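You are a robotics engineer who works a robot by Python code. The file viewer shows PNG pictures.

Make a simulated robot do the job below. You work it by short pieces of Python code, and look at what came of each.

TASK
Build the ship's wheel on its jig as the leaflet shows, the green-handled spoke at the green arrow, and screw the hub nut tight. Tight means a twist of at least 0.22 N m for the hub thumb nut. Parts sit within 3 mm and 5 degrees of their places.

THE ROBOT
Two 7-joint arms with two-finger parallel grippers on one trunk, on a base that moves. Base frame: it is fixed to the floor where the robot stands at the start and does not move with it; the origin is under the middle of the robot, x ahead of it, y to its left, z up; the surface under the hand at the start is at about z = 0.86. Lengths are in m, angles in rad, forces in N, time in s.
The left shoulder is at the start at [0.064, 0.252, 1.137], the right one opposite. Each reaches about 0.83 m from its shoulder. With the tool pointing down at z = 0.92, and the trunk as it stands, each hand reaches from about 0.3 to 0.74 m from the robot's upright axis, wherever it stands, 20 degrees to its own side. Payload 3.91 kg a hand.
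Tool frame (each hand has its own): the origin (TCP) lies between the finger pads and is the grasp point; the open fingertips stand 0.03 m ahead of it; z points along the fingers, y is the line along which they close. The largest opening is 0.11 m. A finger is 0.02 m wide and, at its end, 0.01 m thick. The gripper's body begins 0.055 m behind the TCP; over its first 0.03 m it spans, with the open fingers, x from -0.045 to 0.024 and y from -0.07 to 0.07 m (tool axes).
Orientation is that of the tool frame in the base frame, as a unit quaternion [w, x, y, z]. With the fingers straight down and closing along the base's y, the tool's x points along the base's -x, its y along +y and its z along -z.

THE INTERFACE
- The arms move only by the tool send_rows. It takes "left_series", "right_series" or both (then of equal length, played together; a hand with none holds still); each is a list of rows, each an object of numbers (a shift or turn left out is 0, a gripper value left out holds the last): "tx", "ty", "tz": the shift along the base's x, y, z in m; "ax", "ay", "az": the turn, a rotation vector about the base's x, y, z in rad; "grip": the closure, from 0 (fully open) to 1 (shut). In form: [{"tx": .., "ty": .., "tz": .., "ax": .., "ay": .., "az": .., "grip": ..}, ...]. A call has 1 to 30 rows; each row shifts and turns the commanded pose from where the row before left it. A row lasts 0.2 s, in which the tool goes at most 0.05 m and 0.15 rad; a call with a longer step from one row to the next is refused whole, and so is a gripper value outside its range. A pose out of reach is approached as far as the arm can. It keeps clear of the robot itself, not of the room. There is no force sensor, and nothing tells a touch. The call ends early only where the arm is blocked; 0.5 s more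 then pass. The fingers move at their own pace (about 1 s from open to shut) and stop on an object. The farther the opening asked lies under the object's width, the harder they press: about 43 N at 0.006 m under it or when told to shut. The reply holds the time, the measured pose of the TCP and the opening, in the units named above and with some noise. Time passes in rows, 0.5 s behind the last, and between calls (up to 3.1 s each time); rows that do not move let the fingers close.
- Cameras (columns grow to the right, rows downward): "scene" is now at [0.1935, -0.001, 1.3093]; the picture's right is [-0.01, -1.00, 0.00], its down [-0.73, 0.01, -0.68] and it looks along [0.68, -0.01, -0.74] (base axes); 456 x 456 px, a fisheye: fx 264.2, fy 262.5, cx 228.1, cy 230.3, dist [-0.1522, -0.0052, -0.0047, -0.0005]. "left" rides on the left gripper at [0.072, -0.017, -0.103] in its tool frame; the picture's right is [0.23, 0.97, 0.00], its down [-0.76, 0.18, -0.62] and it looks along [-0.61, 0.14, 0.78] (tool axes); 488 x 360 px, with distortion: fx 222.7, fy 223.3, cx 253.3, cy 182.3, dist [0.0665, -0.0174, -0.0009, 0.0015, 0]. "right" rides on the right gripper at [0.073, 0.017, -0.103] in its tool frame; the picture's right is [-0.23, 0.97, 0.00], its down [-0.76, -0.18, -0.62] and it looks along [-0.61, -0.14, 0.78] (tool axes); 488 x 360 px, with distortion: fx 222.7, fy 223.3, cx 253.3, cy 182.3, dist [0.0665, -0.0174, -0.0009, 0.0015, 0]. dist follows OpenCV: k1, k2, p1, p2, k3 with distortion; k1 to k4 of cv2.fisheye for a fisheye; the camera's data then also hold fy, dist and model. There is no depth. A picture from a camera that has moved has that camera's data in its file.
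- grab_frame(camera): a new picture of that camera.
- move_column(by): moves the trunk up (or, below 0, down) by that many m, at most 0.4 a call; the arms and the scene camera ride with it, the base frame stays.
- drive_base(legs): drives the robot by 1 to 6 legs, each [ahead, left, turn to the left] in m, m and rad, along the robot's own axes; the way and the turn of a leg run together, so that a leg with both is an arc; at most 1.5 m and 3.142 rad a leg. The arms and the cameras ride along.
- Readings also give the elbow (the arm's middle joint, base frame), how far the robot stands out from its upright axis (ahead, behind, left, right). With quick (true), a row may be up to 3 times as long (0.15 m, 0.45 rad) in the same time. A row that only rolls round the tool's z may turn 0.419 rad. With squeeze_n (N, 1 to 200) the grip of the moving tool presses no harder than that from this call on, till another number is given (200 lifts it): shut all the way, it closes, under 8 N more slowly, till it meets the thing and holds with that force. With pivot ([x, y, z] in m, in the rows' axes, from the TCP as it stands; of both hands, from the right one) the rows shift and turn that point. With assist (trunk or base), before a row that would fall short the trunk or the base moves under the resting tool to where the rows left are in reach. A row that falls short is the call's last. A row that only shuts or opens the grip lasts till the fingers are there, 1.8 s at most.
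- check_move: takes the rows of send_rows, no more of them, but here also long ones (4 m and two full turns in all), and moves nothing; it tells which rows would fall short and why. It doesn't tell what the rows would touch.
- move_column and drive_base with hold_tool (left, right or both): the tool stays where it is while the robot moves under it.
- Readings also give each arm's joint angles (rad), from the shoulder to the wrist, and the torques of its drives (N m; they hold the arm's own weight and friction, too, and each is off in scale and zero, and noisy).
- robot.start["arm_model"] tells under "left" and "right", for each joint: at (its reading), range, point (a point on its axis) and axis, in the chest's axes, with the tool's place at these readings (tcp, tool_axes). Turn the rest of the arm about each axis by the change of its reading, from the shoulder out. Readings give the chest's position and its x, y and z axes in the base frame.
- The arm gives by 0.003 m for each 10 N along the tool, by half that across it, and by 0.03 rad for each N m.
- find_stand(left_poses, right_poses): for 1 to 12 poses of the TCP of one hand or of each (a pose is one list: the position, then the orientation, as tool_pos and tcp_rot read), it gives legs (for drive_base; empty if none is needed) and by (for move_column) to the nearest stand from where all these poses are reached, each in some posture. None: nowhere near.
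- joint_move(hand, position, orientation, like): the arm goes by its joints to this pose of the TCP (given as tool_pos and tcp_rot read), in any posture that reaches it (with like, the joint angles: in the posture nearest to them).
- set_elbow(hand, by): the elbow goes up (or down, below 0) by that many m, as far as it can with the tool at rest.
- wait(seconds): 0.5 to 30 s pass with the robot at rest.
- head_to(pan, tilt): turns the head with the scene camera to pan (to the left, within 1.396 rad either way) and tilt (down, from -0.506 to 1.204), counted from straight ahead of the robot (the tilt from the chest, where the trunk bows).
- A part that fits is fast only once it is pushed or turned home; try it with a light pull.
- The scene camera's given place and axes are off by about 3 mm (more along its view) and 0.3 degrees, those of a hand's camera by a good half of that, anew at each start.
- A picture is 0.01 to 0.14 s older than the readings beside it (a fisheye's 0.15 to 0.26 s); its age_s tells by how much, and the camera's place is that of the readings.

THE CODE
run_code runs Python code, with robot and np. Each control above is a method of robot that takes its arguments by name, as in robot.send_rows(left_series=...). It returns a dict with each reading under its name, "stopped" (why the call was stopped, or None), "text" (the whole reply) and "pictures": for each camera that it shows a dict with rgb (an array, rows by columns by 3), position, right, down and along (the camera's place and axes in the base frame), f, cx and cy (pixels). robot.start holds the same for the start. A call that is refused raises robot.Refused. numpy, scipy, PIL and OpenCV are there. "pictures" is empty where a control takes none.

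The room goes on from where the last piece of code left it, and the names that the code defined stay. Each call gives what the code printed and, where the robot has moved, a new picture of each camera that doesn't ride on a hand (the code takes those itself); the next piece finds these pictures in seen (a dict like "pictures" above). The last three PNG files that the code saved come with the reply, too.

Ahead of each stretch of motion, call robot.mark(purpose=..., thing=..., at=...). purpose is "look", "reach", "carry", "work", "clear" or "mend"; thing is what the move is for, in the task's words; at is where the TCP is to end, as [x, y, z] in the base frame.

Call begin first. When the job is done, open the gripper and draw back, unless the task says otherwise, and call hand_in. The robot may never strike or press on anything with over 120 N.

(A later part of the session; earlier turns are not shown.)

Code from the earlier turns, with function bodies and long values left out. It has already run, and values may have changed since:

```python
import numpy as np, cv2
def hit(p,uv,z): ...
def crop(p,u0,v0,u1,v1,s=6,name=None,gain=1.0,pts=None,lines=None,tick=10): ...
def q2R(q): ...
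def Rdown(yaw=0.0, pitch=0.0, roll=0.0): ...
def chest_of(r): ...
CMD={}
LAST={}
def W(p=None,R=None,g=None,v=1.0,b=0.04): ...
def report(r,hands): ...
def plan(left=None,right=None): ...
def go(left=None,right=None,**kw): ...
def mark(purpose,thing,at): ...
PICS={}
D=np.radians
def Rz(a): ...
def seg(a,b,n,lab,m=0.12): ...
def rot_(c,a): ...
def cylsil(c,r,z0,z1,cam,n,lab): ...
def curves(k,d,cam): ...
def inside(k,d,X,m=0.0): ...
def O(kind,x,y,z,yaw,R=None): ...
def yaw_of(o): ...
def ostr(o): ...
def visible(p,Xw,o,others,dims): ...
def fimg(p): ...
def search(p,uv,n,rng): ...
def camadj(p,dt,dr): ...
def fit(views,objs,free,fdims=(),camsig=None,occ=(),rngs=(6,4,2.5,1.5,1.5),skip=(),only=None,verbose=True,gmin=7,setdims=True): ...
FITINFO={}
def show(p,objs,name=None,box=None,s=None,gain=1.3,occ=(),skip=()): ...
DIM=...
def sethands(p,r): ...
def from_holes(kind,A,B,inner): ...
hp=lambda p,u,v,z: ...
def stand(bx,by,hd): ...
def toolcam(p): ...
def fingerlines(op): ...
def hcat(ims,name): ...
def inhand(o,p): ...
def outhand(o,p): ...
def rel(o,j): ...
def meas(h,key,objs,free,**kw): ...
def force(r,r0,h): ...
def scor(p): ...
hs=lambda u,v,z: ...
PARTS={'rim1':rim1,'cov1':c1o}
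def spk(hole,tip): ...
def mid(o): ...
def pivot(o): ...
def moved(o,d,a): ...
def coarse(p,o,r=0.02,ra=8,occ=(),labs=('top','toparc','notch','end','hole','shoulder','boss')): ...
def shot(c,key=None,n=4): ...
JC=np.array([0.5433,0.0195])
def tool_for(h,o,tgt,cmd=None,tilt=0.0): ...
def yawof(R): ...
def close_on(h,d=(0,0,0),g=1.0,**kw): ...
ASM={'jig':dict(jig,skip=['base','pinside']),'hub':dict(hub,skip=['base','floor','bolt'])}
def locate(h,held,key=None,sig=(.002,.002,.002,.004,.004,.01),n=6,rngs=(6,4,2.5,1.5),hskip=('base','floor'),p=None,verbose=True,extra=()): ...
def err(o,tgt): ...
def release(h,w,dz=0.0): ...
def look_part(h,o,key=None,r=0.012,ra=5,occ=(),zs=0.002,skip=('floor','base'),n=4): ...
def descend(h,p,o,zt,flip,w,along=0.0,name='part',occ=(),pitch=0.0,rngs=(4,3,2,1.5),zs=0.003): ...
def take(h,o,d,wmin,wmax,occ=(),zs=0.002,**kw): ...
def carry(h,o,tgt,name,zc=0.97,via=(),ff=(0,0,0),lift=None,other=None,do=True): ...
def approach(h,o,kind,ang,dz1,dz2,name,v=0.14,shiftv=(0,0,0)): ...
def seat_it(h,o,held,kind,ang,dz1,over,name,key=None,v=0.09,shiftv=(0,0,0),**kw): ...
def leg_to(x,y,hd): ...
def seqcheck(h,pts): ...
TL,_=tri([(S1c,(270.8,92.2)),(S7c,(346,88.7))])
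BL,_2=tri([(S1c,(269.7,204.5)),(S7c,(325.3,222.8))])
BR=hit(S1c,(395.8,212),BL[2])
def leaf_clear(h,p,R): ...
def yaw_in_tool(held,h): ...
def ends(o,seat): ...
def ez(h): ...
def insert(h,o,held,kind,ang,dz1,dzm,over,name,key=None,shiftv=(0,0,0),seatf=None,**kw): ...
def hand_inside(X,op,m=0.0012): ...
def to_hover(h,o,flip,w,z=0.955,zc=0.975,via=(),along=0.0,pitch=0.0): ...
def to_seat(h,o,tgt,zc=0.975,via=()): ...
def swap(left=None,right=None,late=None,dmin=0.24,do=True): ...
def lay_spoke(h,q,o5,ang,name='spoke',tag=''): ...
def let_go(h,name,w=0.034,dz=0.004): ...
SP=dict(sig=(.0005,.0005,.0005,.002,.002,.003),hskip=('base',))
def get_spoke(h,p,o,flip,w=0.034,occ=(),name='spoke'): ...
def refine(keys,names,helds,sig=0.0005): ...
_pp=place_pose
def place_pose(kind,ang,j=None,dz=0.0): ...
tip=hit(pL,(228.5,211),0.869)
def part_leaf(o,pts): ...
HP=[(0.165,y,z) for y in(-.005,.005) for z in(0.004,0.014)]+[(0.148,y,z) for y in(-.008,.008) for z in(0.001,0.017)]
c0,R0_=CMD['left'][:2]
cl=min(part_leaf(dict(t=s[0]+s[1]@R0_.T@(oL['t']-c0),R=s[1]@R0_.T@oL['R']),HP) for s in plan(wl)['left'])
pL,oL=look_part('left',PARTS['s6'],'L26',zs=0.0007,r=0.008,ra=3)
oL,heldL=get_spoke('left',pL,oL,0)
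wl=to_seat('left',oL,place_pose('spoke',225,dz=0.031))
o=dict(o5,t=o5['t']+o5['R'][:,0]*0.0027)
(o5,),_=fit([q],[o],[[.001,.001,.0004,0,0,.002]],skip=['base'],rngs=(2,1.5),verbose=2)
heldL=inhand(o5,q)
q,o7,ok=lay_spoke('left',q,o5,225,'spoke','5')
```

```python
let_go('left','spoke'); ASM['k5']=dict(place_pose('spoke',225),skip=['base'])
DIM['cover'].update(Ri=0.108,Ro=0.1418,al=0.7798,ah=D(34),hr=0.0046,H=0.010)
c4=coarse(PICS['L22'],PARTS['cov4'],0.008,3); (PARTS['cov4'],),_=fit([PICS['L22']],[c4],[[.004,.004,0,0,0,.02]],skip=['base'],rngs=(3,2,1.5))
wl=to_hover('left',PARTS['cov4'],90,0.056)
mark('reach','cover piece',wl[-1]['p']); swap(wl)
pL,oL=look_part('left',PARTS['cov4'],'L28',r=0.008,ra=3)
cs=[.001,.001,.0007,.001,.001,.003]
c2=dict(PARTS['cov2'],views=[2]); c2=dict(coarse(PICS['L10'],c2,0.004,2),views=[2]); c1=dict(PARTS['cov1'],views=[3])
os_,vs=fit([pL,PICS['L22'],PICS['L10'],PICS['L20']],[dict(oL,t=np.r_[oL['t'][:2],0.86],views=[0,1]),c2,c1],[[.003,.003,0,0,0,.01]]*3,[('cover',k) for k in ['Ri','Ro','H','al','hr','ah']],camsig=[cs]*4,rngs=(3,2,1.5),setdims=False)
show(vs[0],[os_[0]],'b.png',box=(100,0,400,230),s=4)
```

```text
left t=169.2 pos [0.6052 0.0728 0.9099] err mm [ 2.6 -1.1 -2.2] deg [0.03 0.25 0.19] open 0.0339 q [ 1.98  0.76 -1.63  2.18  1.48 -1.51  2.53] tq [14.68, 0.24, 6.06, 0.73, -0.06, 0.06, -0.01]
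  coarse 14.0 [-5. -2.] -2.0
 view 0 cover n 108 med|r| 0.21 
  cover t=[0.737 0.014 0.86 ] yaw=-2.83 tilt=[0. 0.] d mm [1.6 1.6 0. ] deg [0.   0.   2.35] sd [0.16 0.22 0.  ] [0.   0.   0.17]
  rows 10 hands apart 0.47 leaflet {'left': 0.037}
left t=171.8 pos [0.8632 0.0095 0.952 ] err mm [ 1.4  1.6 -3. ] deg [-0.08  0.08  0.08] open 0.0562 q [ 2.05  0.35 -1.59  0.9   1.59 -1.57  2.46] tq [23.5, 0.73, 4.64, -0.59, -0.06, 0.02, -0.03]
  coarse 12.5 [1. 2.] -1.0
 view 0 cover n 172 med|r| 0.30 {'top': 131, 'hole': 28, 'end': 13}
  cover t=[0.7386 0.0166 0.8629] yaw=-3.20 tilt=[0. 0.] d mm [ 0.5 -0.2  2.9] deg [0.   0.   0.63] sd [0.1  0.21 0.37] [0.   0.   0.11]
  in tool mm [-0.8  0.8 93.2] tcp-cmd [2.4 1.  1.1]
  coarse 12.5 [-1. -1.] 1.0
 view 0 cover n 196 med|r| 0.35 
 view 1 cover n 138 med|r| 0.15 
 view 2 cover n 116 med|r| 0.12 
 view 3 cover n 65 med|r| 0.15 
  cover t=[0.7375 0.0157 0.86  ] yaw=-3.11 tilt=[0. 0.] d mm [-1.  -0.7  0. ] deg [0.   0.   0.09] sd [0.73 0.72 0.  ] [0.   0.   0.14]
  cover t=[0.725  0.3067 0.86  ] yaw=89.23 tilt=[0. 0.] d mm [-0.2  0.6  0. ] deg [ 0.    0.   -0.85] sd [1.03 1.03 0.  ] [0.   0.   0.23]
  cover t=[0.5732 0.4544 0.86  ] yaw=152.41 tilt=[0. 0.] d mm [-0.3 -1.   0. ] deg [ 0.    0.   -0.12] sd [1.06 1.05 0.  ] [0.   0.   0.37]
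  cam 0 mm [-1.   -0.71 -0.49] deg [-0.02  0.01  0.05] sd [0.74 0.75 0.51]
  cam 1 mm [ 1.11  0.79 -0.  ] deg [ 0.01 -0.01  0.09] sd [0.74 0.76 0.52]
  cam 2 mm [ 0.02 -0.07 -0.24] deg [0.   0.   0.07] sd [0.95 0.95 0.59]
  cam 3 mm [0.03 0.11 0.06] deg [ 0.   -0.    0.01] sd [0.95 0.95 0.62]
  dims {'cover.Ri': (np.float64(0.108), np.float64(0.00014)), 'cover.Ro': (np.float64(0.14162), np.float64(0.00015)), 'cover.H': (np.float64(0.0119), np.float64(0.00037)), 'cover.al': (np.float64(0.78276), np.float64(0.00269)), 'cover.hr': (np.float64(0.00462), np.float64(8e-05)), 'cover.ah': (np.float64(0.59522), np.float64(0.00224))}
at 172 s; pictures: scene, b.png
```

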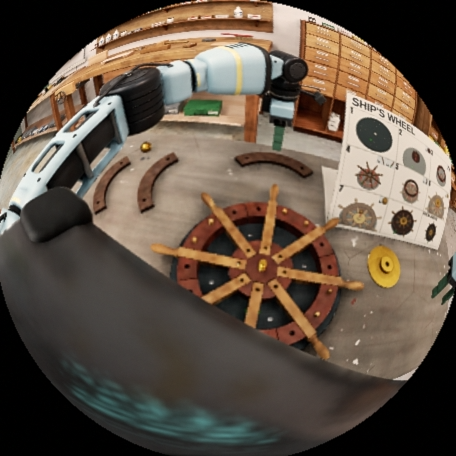

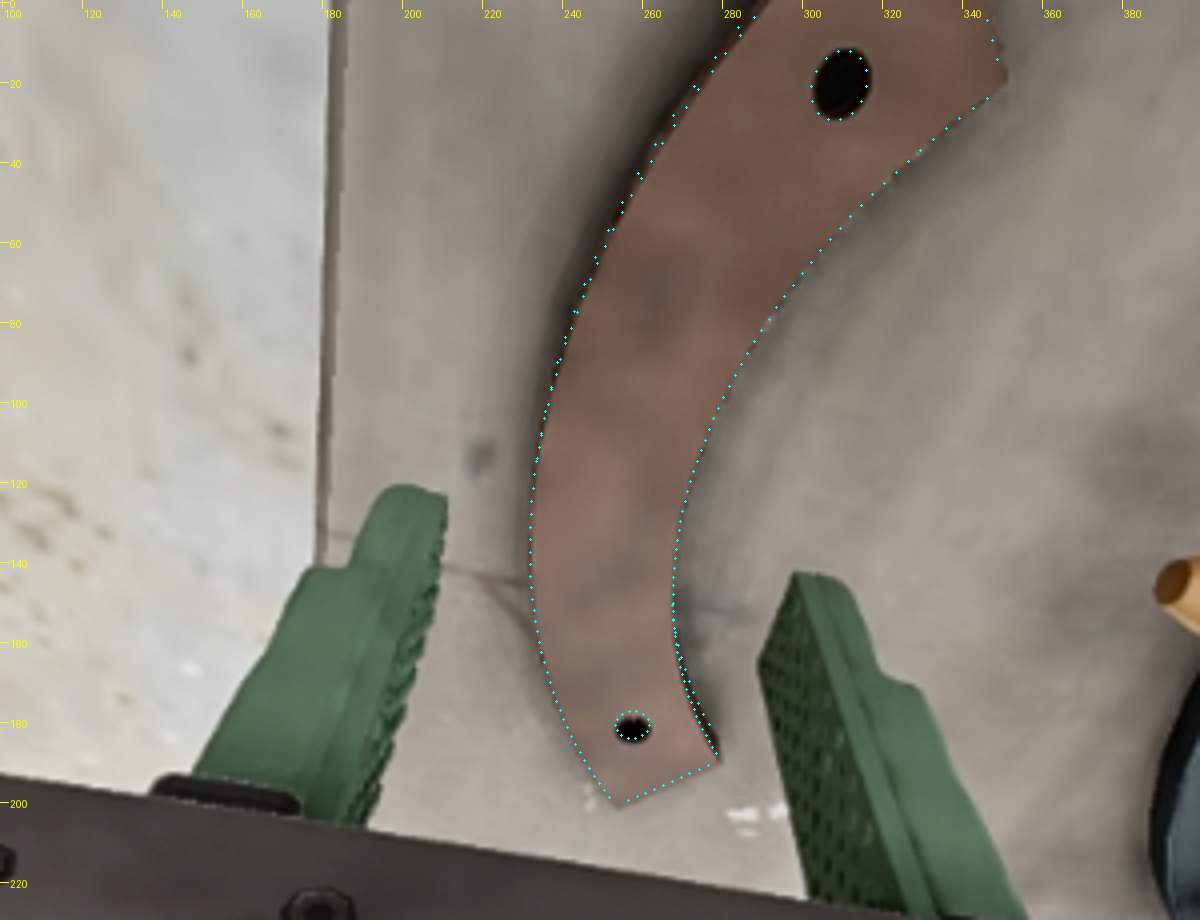

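```python
DIM['cover'].update(H=0.012,al=0.781,Ro=0.1417)
def rimpin(n,s): r=ASM[n]; return r['t']+r['R']@Rz(s*D(11))@[0.125,0,0]
COVR={22.5:('rimA','rimB'),112.5:('rimB','rimC'),202.5:('rimC','rimD'),292.5:('rimD','rimA')}
_pp2=place_pose
def place_pose(kind,ang,j=None,dz=0.0):
    if kind!='cover': return _pp2(kind,ang,j,dz)
    a,b=rimpin(COVR[ang][0],1),rimpin(COVR[ang][1],-1); o=from_holes('cover',a,b,np.r_[JC-(a+b)[:2]/2]); o['t'][2]=0.8718+0.0262+dz; return o
for a in COVR: print(a,np.linalg.norm(rimpin(COVR[a][0],1)-rimpin(COVR[a][1],-1)),end=' '); err(place_pose('cover',a),_pp('cover',a))
def get_cover(h,p,o,flip):
    (o,),_=fit([p],[dict(o,t=np.r_[o['t'][:2],0.86])],[[.003,.003,.0015,0,0,.01]],skip=['base'],rngs=(3,2,1.5))
    zt=0.8925-0.6*(p['tcp'][2]-CMD[h][0][2]-0.0005)
    p2,o2,d=descend(h,p,o,zt,flip,0.05,name='cover piece',zs=0.001)
    r=close_on(h,d); assert 0.028<r[h+'_opening']<0.037,'bad grip'
    p3=shot(h); o=outhand(inhand(o2,p2),p3); o=moved(o,-d[:2],0)
    (o3,),_=fit([p3],[o],[[.0015,.0015,.0005,0,0,.01]],skip=['base'],rngs=(4,3,2,1.5),verbose=2); held=inhand(o3,p3)
    print('  held in tool mm',np.round((pivot(o3)-p3['tcp'])@p3['Rt']*1e3,1),yaw_in_tool(held,h)[0]); return o3,held
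oL,heldL=get_cover('left',pL,oL,90)
CP=dict(sig=(.0007,.0007,.0005,.002,.002,.004),hskip=('base',))
seat=place_pose('cover',112.5)
wl=to_seat('left',oL,place_pose('cover',112.5,dz=0.019),zc=0.972,via=[W([0.66,0.01,0.972],Rdown(D(40)),b=0.08)])
CPTS=[(r*np.cos(a),r*np.sin(a),z) for r in(.108,.142) for a in D(np.linspace(-45,45,5)) for z in(0,.012)]
c0,R0_=CMD['left'][:2]; cl=min(part_leaf(dict(t=s[0]+s[1]@R0_.T@(oL['t']-c0),R=s[1]@R0_.T@oL['R']),CPTS) for s in plan(wl)['left']); print('path clearance',cl); assert cl>0.012
mark('carry','cover piece',wl[-1]['p']); swap(wl)
q,o5=locate('left',heldL,'L29',**CP); err(o5,seat)
show(q,[o5]+list(ASM.values()),'b.png',box=(0,0,488,240),s=3)
```

```text
22.5 0.1398203212144884   >> part-seat (radial,tang,up) mm [0.28 0.12 0.4 ] rot deg [ 0.    0.   -0.09]
112.5 0.14055877176514614   >> part-seat (radial,tang,up) mm [ 0.23 -0.05  0.4 ] rot deg [ 0.    0.   -0.03]
202.5 0.13998981327279245   >> part-seat (radial,tang,up) mm [ 0.33 -0.19  0.4 ] rot deg [0.   0.   0.04]
292.5 0.14022944050325487   >> part-seat (radial,tang,up) mm [-0.14  0.01  0.4 ] rot deg [ 0.    0.   -0.05]
 view 0 cover n 171 med|r| 0.29 
  cover t=[0.7386 0.0165 0.861 ] yaw=-3.20 tilt=[0. 0.] d mm [ 0.1 -0.1  1. ] deg [ 0.  0. -0.] sd [0.1  0.2  0.36] [0.   0.   0.11]
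left t=173.0 pos [0.8626 0.0099 0.8902] err mm [ 1.6  1.4 -1.9] deg [ 0.08 -0.08 -0.04] open 0.0497 q [ 1.94  0.34 -1.59  0.88  1.54 -1.48  2.44] tq [22.14, -0.61, 4.43, -0.81, 0.04, 0.07, -0.12]
 view 0 cover n 119 med|r| 0.29 
  cover t=[0.7387 0.0152 0.8587] yaw=-3.12 tilt=[0. 0.] d mm [ 0.1 -1.2 -2.3] deg [0.   0.   0.08] sd [0.09 0.16 0.46] [0.   0.   0.17]
  grasp point in tool mm [-0.5  0.8 31.7]
left t=174.3 pos [0.8619 0.0092 0.8893] err mm [ 1.7  0.6 -2.8] deg [ 0.08 -0.08 -0.04] open 0.0343 q [ 1.94  0.34 -1.59  0.88  1.54 -1.48  2.45] tq [23.28, 0.02, 4.13, -0.83, -0.03, -0.17, -0.1]
 view 0 cover n 94 med|r| 0.36 {'top': 77, 'hole': 14, 'end': 3}
  cover t=[0.7385 0.0165 0.8582] yaw=-3.71 tilt=[0.   0.01] d mm [ 0.4  0.  -0.2] deg [ 0.    0.   -0.59] sd [0.11 0.17 0.39] [0.   0.   0.14]
  held in tool mm [-0.6 -0.4 31.8] -89.63
  to [ 0.5826 -0.0962  0.9509] yaw 19.3
path clearance 0.0386
  rows 13 hands apart 0.31 leaflet {'left': 0.027}
left t=177.4 pos [ 0.5845 -0.0963  0.9494] err mm [ 1.9 -0.1 -1.5] deg [0.06 0.36 0.31] open 0.0343 q [ 2.06  0.24 -1.59  1.74  1.6  -1.56  2.23] tq [18.95, 0.39, 6.64, -0.16, 0.18, -0.15, -0.04]
 view 0 jig n 47 med|r| 0.54 
 view 0 hub n 241 med|r| 0.34 
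 view 0 rim n 18 med|r| 0.24 
 view 0 rim n 6 med|r| 0.70 
 view 0 rim n 51 med|r| 0.27 
 view 0 spoke n 73 med|r| 0.22 
 view 0 spoke n 45 med|r| 0.26 
 view 0 spoke n 46 med|r| 0.14 
 view 0 spoke n 95 med|r| 0.35 
 view 0 spoke n 45 med|r| 0.31 
 view 0 spoke n 81 med|r| 0.17 
 view 0 spoke n 47 med|r| 0.19 
 view 0 spoke n 69 med|r| 0.19 
  cam 0 mm [-1.04  0.62 -0.77] deg [ 0.11  0.05 -0.18] sd [0.31 0.18 0.23]
 view 0 cover n 97 med|r| 0.28 
  cover t=[0.5424 0.0218 0.9185] yaw=-70.97 tilt=[ 0.4 -0.2] d mm [-0.2 -0.  -0. ] deg [-0.   -0.   -0.01] sd [0.14 0.11 0.34] [0.11 0.11 0.13]
  >> part-seat (radial,tang,up) mm [-2.66  0.45 19.81] rot deg [-0.32  0.32  0.26]
at 177 s; pictures: scene, g.png, b.png
```

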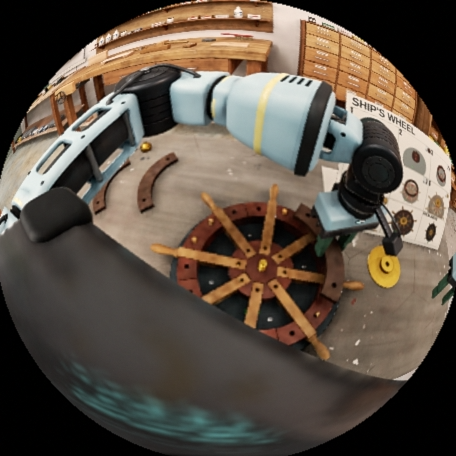

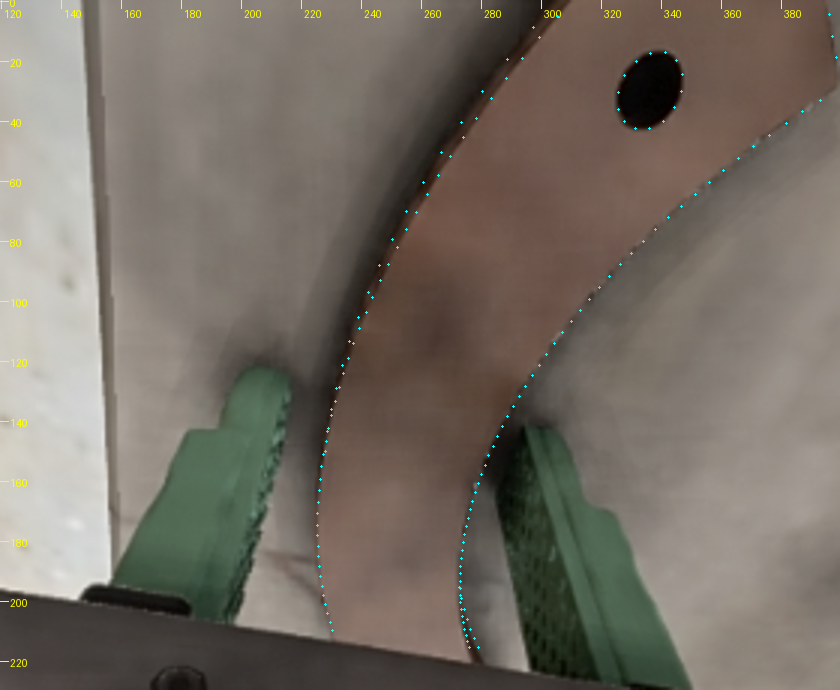

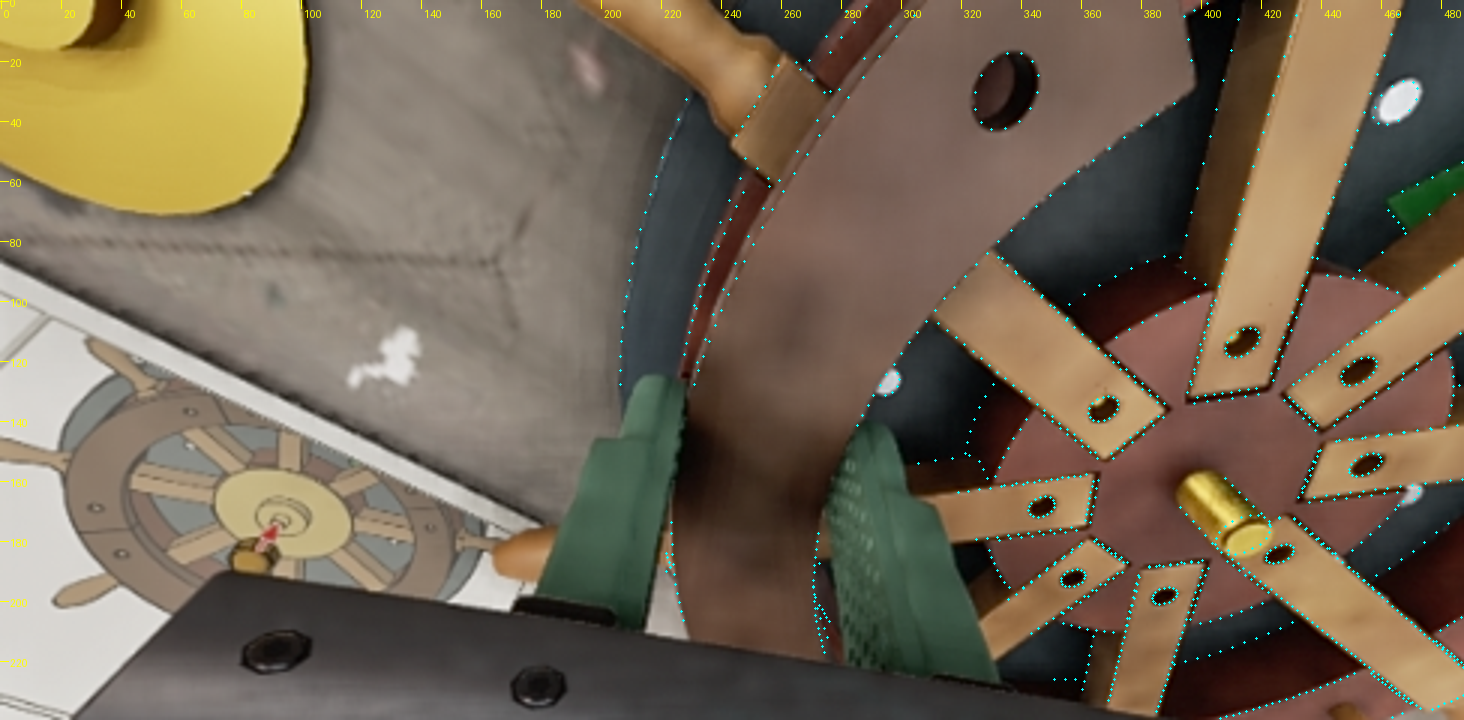

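```python
def lay_cover(h,q,o5,ang,tag,shiftv=(0,0,0)):
    seat=place_pose('cover',ang); held=inhand(o5,q)
    approach(h,o5,'cover',ang,0.016,0.0130,'cover piece',shiftv=shiftv)
    q,o6=locate(h,held,'ch'+tag,verbose=False,**CP); d,e=err(o6,seat); held=inhand(o6,q)
    show(q,[o6]+list(ASM.values()),'g.png',box=(170,0,420,225),s=4)
    assert np.abs(d[:2]).max()<2.6 and 10.3<d[2]<16
    q,o7,d,e,r0,jam=insert(h,o6,held,'cover',ang,min(0.0112,d[2]/1e3-0.0007),0.0035,0.004,'cover piece','cs'+tag,**CP)
    show(q,[o7]+list(ASM.values()),'a.png',box=(170,0,420,225),s=4)
    return q,o7,(not jam) and d[2]<1.6,r0
q,o7,ok,r0=lay_cover('left',q,o5,112.5,'1'); print(ok)
```

```text
left t=177.9 pos [ 0.5845 -0.0996  0.9422] err mm [ 1.4 -0.7 -1.9] deg [0.17 0.38 0.1 ] open 0.0343 q [ 2.05  0.23 -1.6   1.73  1.58 -1.55  2.22] tq [18.3, 0.25, 6.67, 0.0, 0.02, 0.06, -0.12]
  >> part-seat (radial,tang,up) mm [ 0.78  0.18 13.09] rot deg [-0.27  0.34 -0.25]
  mid: held up by -1.5 mm F [0.47 0.33 1.05]
left t=179.4 pos [ 0.5839 -0.0975  0.9271] err mm [1.2 0.7 0.1] deg [ 0.09  0.13 -0.26] open 0.0343 q [ 2.02  0.23 -1.61  1.73  1.55 -1.53  2.22] tq [15.79, -0.01, 5.54, -0.25, -0.09, 0.18, -0.08]
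  end: held up by 2.0 mm F [ 0.13 -1.32 -5.04  0.04  0.03  0.04]
  >> part-seat (radial,tang,up) mm [-0.33 -0.18 -1.05] rot deg [-0.17  0.19 -0.14]
True
at 179 s; pictures: scene, g.png, a.png
```

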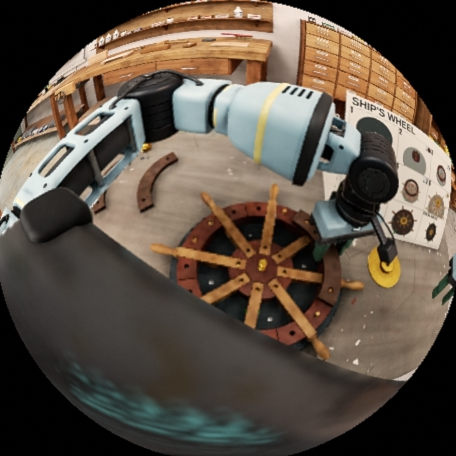

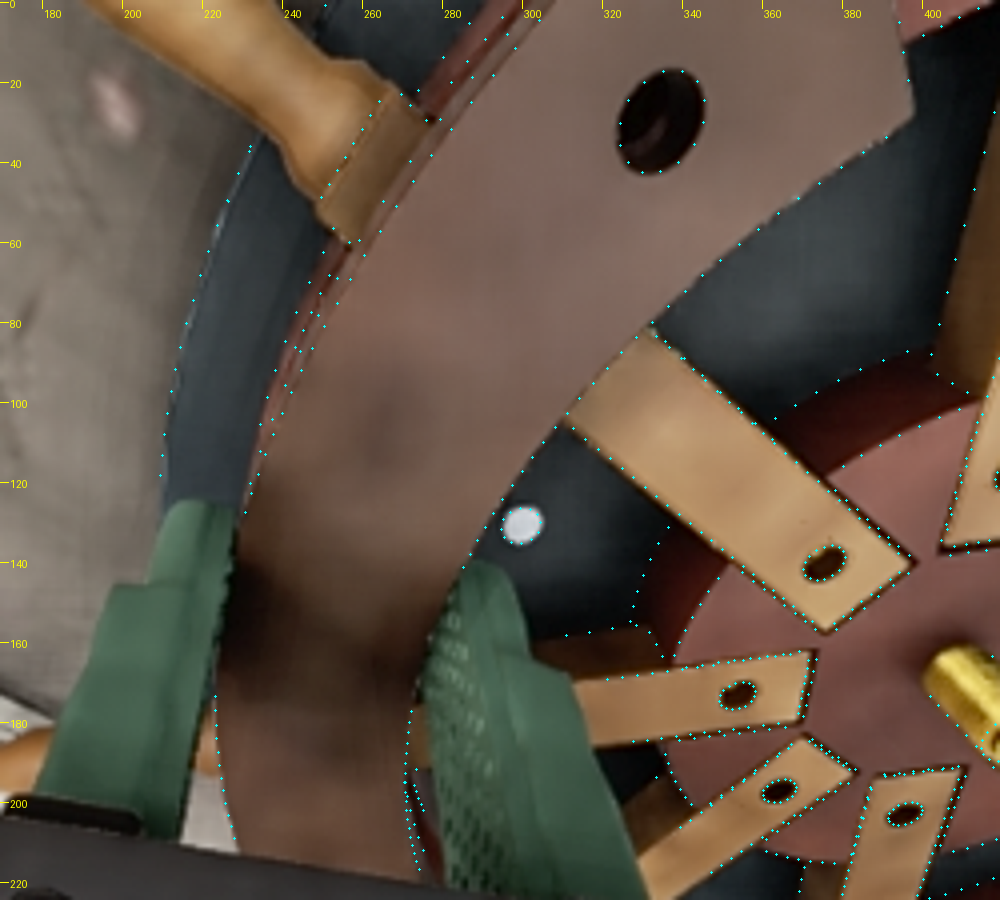

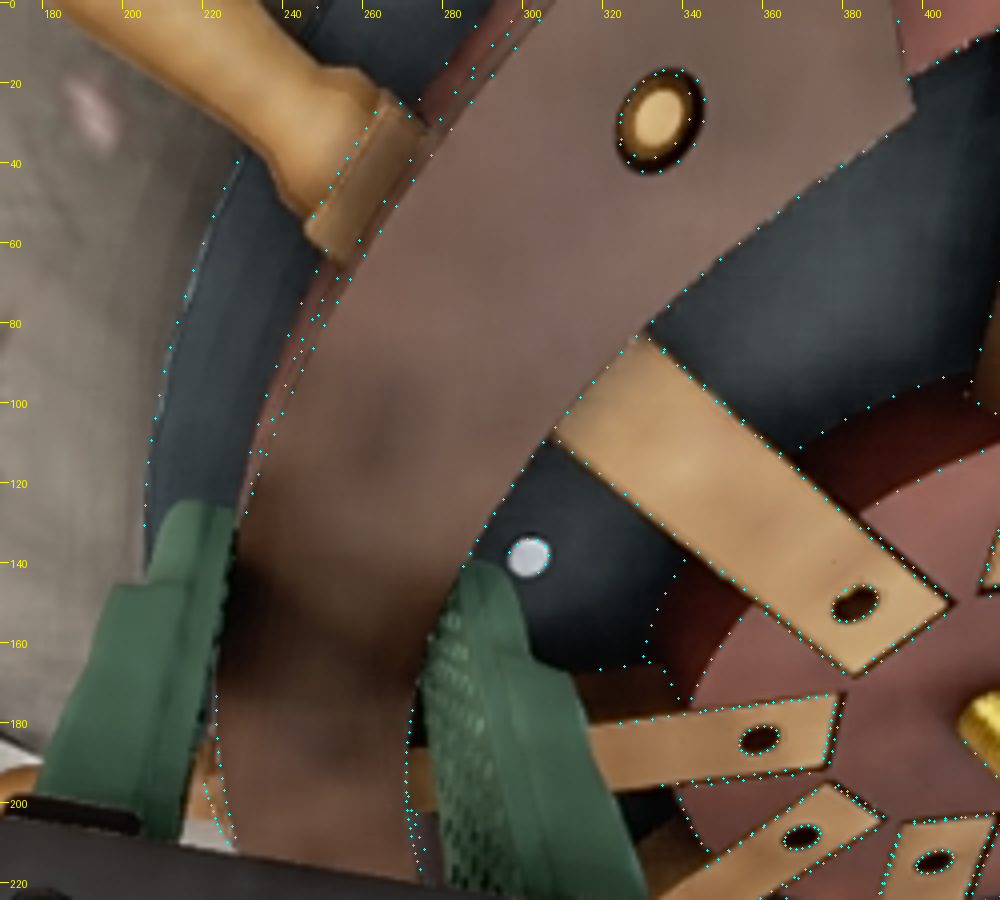

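```python
heldL=inhand(o7,q); c=CMD['left'][0].copy()
mark('work','cover piece',c+[0,0,0.002])
r=go(left=[W(c+[0,0,-0.011],v=0.1)]); print('F',force(r,r0,'left'))
q,o8=locate('left',heldL,'L30',verbose=False,**dict(CP,sig=(.001,.001,.002,.004,.004,.004))); err(o8,seat); print('cam z',q['position'][2]); heldL=inhand(o8,q); qa=q
r=go(left=[W(c+[0,0,0.002+0.0035],v=0.13)]); print('F',force(r,r0,'left'))
q,o9=locate('left',heldL,'L31',verbose=False,**dict(CP,sig=(.001,.001,.002,.004,.004,.004))); err(o9,seat); print('cam z',q['position'][2])
hcat([crop(qa,230,0,410,130,4,gain=1.4),crop(q,230,0,410,130,4,gain=1.4)],'a.png')
```

```text
left t=180.3 pos [ 0.5839 -0.0975  0.9271] err mm [ 1.2  0.7 11.1] deg [-0.02  0.11 -0.26] open 0.0343 q [ 2.02  0.23 -1.61  1.72  1.55 -1.53  2.22] tq [7.02, -1.88, -1.41, -0.91, -0.25, 0.69, -0.12]
F [ -0.07  -6.38 -28.04   0.34   0.02   0.  ]
  >> part-seat (radial,tang,up) mm [-0.22 -0.2  -1.07] rot deg [-0.15 -0.03 -0.11]
cam z 1.0319085565655197
left t=181.2 pos [ 0.5848 -0.0986  0.9319] err mm [ 2.1 -0.4 -0.6] deg [ 0.19  0.26 -0.26] open 0.0343 q [ 2.02  0.23 -1.6   1.73  1.56 -1.54  2.22] tq [18.59, -0.35, 6.49, -0.82, -0.04, 0.03, -0.06]
F [ 0.94 -1.96 -0.38  0.3   0.06  0.06]
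  >> part-seat (radial,tang,up) mm [ 0.36 -0.4   1.86] rot deg [-0.24  0.22 -0.17]
cam z 1.0347217322176507
at 181 s; pictures: scene, a.png
```

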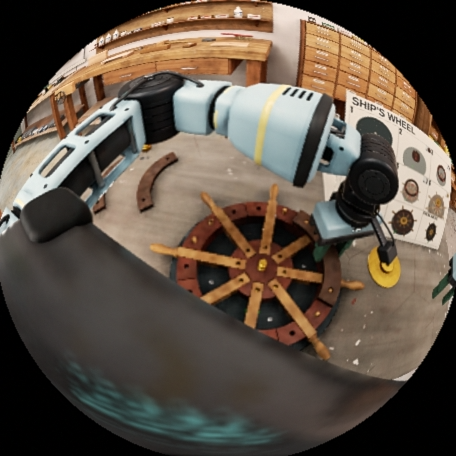

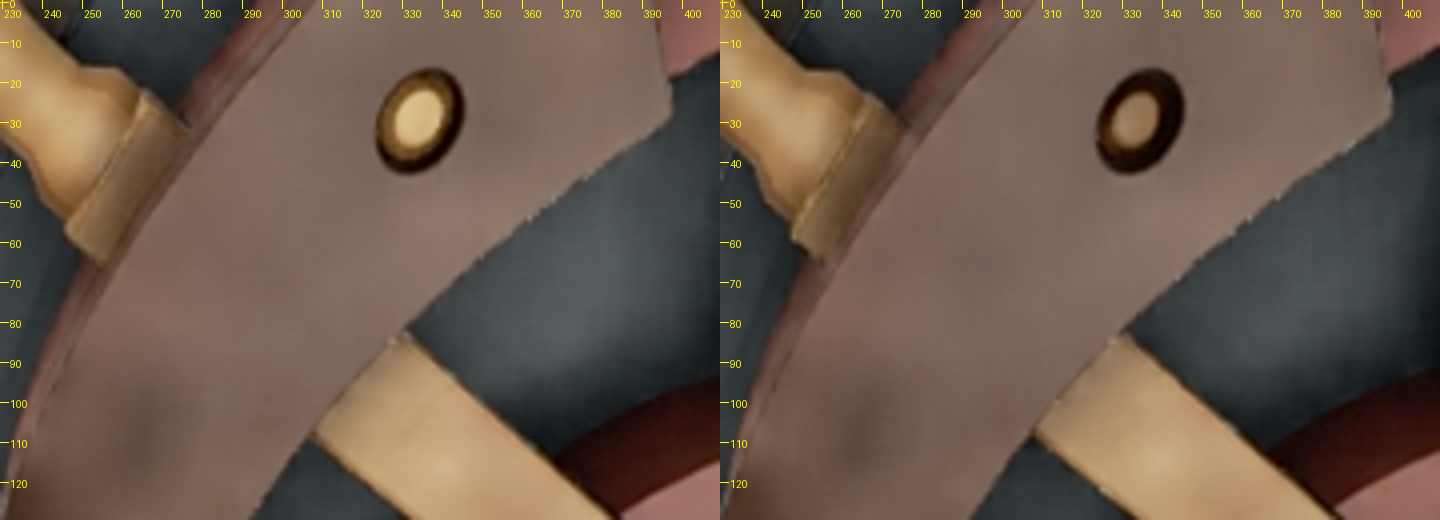

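```python
mark('carry','cover piece',c+[0,0,0.002])
go(left=[W(c+[0,0,0.0],v=0.12)],quiet=True)
let_go('left','cover piece',w=0.052,dz=0.002); ASM['c1']=dict(seat,skip=['base'])
PARTS['cov2']=dict(os_[1]); PARTS['cov2'].pop('views'); PARTS['cov1']=dict(os_[2]); PARTS['cov1'].pop('views')
wl=to_hover('left',PARTS['cov2'],-90,0.056)
mark('reach','cover piece',wl[-1]['p']); swap(wl)
x,y,hd=LAST['robot x, y, heading']; before={h:(np.array(LAST[h+'_tool_pos']),q2R(LAST[h+'_tcp_rot'])) for h in CMD}
r=robot.drive_base(legs=[leg_to(x-0.06,y,hd)],hold_tool='both'); LAST.clear(); LAST.update(r); print(r['stopped'],r['robot x, y, heading'])
for h in CMD:
    CMD[h][0]=CMD[h][0]+(np.array(r[h+'_tool_pos'])-before[h][0]); CMD[h][1]=q2R(r[h+'_tcp_rot'])@before[h][1].T@CMD[h][1]
report(r,['left','right']); ch=chest_of(r); print('shoulders',[np.round(ch[0]+ch[1]@[0.02,s*0.252,0],3) for s in(1,-1)])
pL,oL=look_part('left',PARTS['cov2'],'L32',r=0.008,ra=3); show(pL,[oL,PARTS['cov3']],'b.png',box=(40,0,400,230),s=3)
S=shot('scene','S9',6); show(S,list(ASM.values()),'a.png',s=4,skip=['base'])
```

```text
left t=182.3 pos [ 0.5823 -0.0993  0.9271] err mm [-0.4 -1.1 -1.9] deg [-0.17  0.32  0.19] open 0.0521 q [ 2.01  0.23 -1.61  1.73  1.55 -1.53  2.22] tq [18.02, -0.09, 6.91, -0.4, 0.13, -0.1, -0.02]
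  rows 15 hands apart 0.31 leaflet {'left': 0.099}
left t=185.8 pos [0.7273 0.4323 0.9534] err mm [ 0.7  0.6 -1.6] deg [0.12 0.34 0.31] open 0.0561 q [ 1.92  1.63 -1.45  1.87  1.58 -1.58  0.62] tq [7.25, 2.08, 6.45, -0.75, -0.02, -0.11, -0.07]
None [0.1129, 0.0745, -0.388]
left t=188.0 pos [0.7269 0.4325 0.9537] err mm [ 0.7  0.6 -1.6] deg [0.12 0.34 0.31] open 0.0561 q [ 1.91  1.47 -1.42  1.63  1.56 -1.6   0.53] tq [9.62, 2.54, 7.01, -0.14, 0.01, -0.12, 0.02]
right t=188.0 pos [ 0.4691 -0.3833  0.991 ] err mm [-1.3 -3.5  1. ] deg [-0.19  0.27 -0.39] open 0.0544 q [ 2.03  0.93 -1.44  1.8  -1.55  1.7  -2.3 ] tq [16.57, 0.85, 7.73, -0.53, 0.0, 0.11, 0.07]
shoulders [array([0.267, 0.284, 1.141]), array([ 0.076, -0.182,  1.141])]
  coarse 11.3 [4. 1.] -1.0
 view 0 cover n 131 med|r| 0.16 {'top': 110, 'hole': 16, 'end': 5}
  cover t=[0.7247 0.307  0.8594] yaw=88.73 tilt=[0. 0.] d mm [-3.2 -0.7 -0.6] deg [0.  0.  0.5] sd [0.62 0.11 0.67] [0.   0.   0.19]
  in tool mm [ 0.6 -0.4 95.6] tcp-cmd [ 1.9  0.  -0.3]
at 188 s; pictures: scene, b.png, a.png
```

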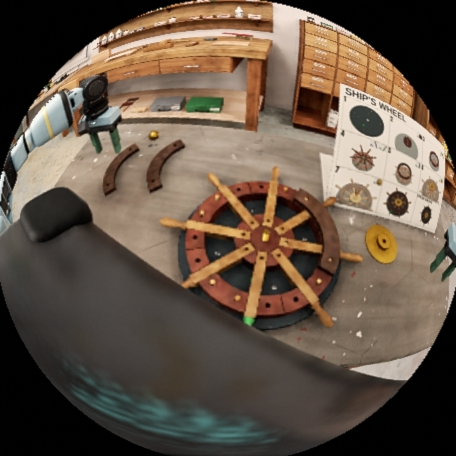

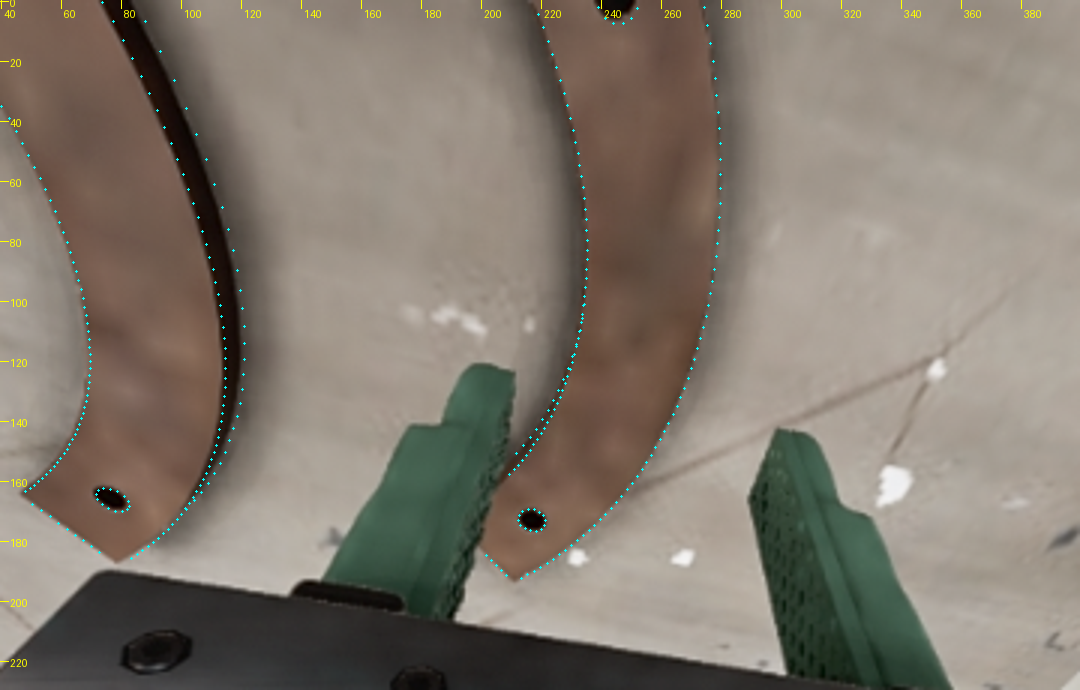

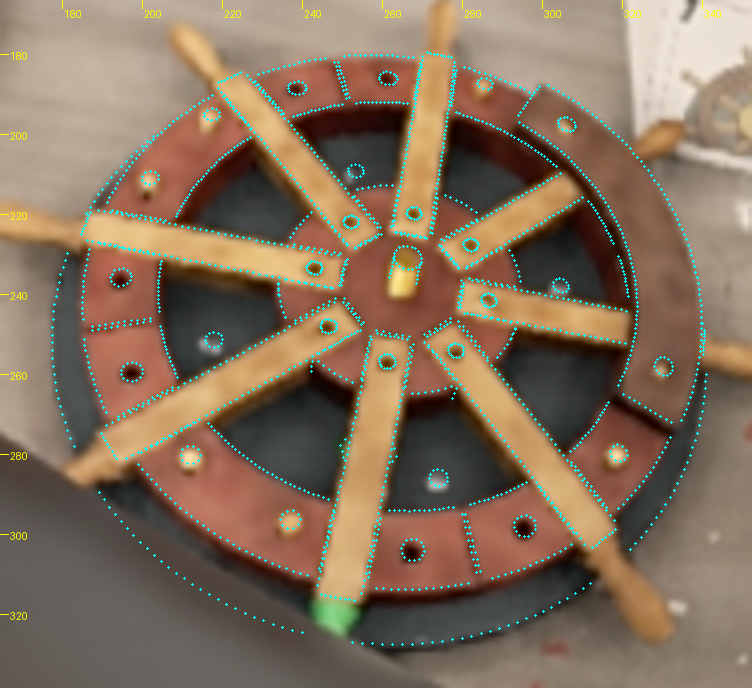

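```python
oL,heldL=get_cover('left',pL,oL,-90)
seat=place_pose('cover',292.5)
wl=to_seat('left',oL,place_pose('cover',292.5,dz=0.019),zc=0.972,via=[W([0.60,0.22,0.972],Rdown(D(12)),b=0.1)])
mark('carry','cover piece',wl[-1]['p']); swap(wl)
q,o5=locate('left',heldL,'L33',**CP); err(o5,seat)
show(q,[o5]+list(ASM.values()),'b.png',box=(0,0,488,240),s=3)
```

```text
view 0 cover n 128 med|r| 0.15 
  cover t=[0.7246 0.307  0.8597] yaw=88.79 tilt=[0. 0.] d mm [-0.3 -0.  -0.3] deg [0.   0.   0.06] sd [0.49 0.1  0.57] [0.   0.   0.17]
left t=189.1 pos [0.7257 0.4321 0.8903] err mm [ 0.4  0.2 -2.7] deg [0.24 0.57 0.3 ] open 0.0501 q [ 1.78  1.46 -1.47  1.61  1.54 -1.44  0.53] tq [9.02, 3.66, 6.67, -0.05, 0.11, 0.08, -0.13]
 view 0 cover n 99 med|r| 0.28 
  cover t=[0.7243 0.3076 0.8591] yaw=89.24 tilt=[0. 0.] d mm [-1.3  0.7 -0.6] deg [0.   0.   0.45] sd [0.2  0.11 0.48] [0.   0.   0.17]
  grasp point in tool mm [-0.6  0.6 32.4]
left t=190.0 pos [0.7258 0.4318 0.8903] err mm [ 0.5 -0.1 -2.7] deg [0.23 0.46 0.3 ] open 0.0344 q [ 1.78  1.46 -1.47  1.61  1.54 -1.43  0.52] tq [9.38, 4.08, 6.2, -0.28, 0.03, 0.0, -0.04]
 view 0 cover n 67 med|r| 0.30 {'top': 59, 'hole': 8}
  cover t=[0.7248 0.3076 0.8591] yaw=89.42 tilt=[-0.03  0.06] d mm [-0.1  1.  -0. ] deg [0.   0.   0.24] sd [0.21 0.15 0.4 ] [0.  0.  0.2]
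  held in tool mm [-0.5  1.  32.4] 89.59
  to [0.5026 0.1368 0.951 ] yaw 18.1
  rows 12 hands apart 0.52 leaflet {'left': 0.263}
left t=192.8 pos [0.5041 0.1367 0.9495] err mm [ 1.5 -0.1 -1.5] deg [-0.19  0.43  0.3 ] open 0.0344 q [ 1.92  0.96 -1.43  2.43  1.56 -1.65  2.18] tq [11.92, 0.79, 5.07, -0.01, -0.13, -0.03, -0.11]
 view 0 jig n 34 med|r| 0.24 
 view 0 hub n 200 med|r| 0.41 
 view 0 rim n 1 med|r| 0.64 
 view 0 spoke n 31 med|r| 0.34 
 view 0 spoke n 41 med|r| 0.33 
 view 0 spoke n 68 med|r| 0.12 
 view 0 spoke n 60 med|r| 0.14 
 view 0 spoke n 81 med|r| 0.25 
 view 0 spoke n 10 med|r| 0.67 
 view 0 spoke n 36 med|r| 0.25 
 view 0 spoke n 68 med|r| 0.21 
  cam 0 mm [-1.75  0.15 -0.75] deg [ 0.02 -0.1  -0.05] sd [0.28 0.33 0.25]
 view 0 cover n 68 med|r| 0.20 
  cover t=[0.5436 0.019  0.9188] yaw=108.83 tilt=[-0.46 -0.03] d mm [ 0.2 -0.1  0.4] deg [-0.01  0.01  0.01] sd [0.16 0.13 0.36] [0.11 0.11 0.14]
  >> part-seat (radial,tang,up) mm [-0.47 -0.09 20.57] rot deg [-0.44  0.12  0.08]
at 193 s; pictures: scene, g.png, b.png
```

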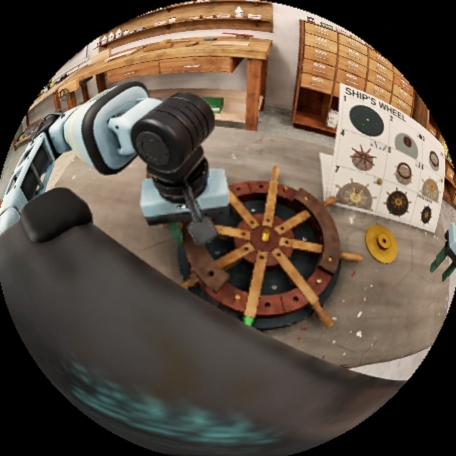

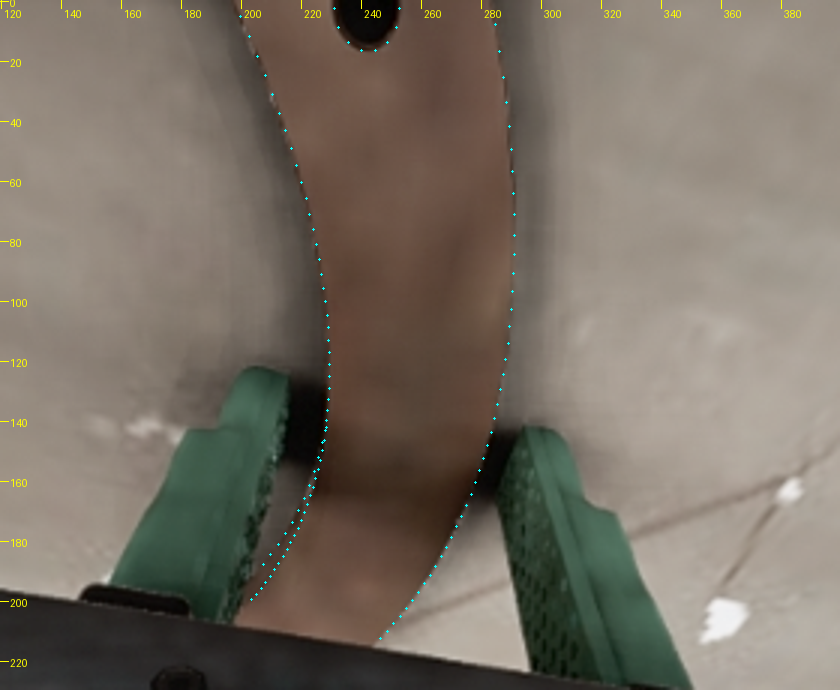

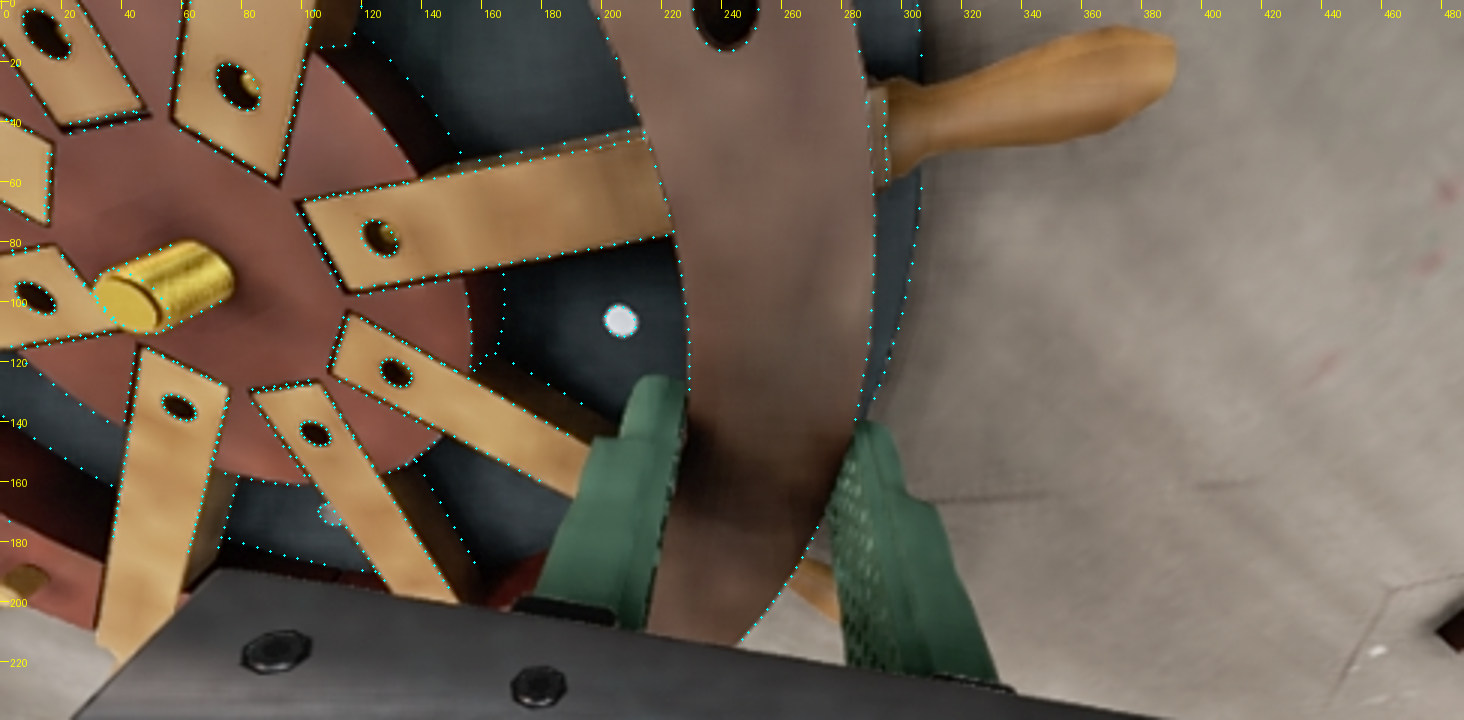

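```python
q,o7,ok,r0=lay_cover('left',q,o5,292.5,'2'); print(ok); assert ok
heldL=inhand(o7,q); c=CMD['left'][0].copy(); up=ez('left')+0.0015
mark('work','cover piece',c+[0,0,up])
r=go(left=[W(c+[0,0,up-0.014],v=0.1)]); print('F',force(r,r0,'left'))
qa,o8=locate('left',heldL,'L34',verbose=False,**CP); err(o8,seat)
r=go(left=[W(c+[0,0,up+0.003],v=0.13)]); print('F',force(r,r0,'left'))
q,o9=locate('left',heldL,'L35',verbose=False,**CP); err(o9,seat)
hcat([crop(qa,150,0,330,130,4,gain=1.4),crop(q,150,0,330,130,4,gain=1.4)],'b.png')
```

```text
left t=193.3 pos [0.5053 0.1382 0.9427] err mm [ 2.9  1.  -0.7] deg [-0.04  0.23  0.38] open 0.0344 q [ 1.9   0.96 -1.44  2.43  1.53 -1.64  2.17] tq [12.28, 0.77, 5.57, -0.2, -0.03, 0.05, 0.0]
  >> part-seat (radial,tang,up) mm [-0.56 -1.09 13.68] rot deg [-0.4   0.1   0.02]
  mid: held up by -1.8 mm F [-0.5   1.38 -1.37]
left t=194.8 pos [0.5031 0.1374 0.928 ] err mm [1.9 0.  2.3] deg [-0.04  0.23  0.4 ] open 0.0344 q [ 1.86  0.96 -1.46  2.43  1.48 -1.62  2.17] tq [7.37, -0.12, 2.37, 0.34, 0.3, 0.38, 0.01]
  end: held up by 3.0 mm F [ -3.09  -1.53 -13.7    0.01  -0.1    0.01]
  >> part-seat (radial,tang,up) mm [-0.03  0.58 -0.93] rot deg [-0.44  0.1  -0.1 ]
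True
left t=195.6 pos [0.5029 0.1374 0.9278] err mm [ 1.7  0.  12.3] deg [-0.1  -0.13  0.4 ] open 0.0344 q [ 1.86  0.96 -1.46  2.43  1.48 -1.62  2.17] tq [0.68, -0.37, -3.54, -1.56, -0.71, 0.74, -0.05]
F [  0.61  -4.95 -41.5    0.02  -0.24  -0.05]
  >> part-seat (radial,tang,up) mm [-0.08  0.48 -1.02] rot deg [-0.76  0.26 -0.14]
left t=196.5 pos [0.5037 0.1379 0.9303] err mm [ 2.5  0.5 -2.2] deg [-0.07  0.45  0.4 ] open 0.0344 q [ 1.89  0.96 -1.48  2.44  1.5  -1.61  2.18] tq [11.92, 1.21, 4.66, -0.06, 0.18, 0.0, -0.03]
F [-0.43  1.21 -2.   -0.07  0.07 -0.02]
  >> part-seat (radial,tang,up) mm [-0.23  0.28  0.82] rot deg [-0.44  0.18 -0.19]
at 197 s; pictures: scene, g.png, a.png, b.png
```

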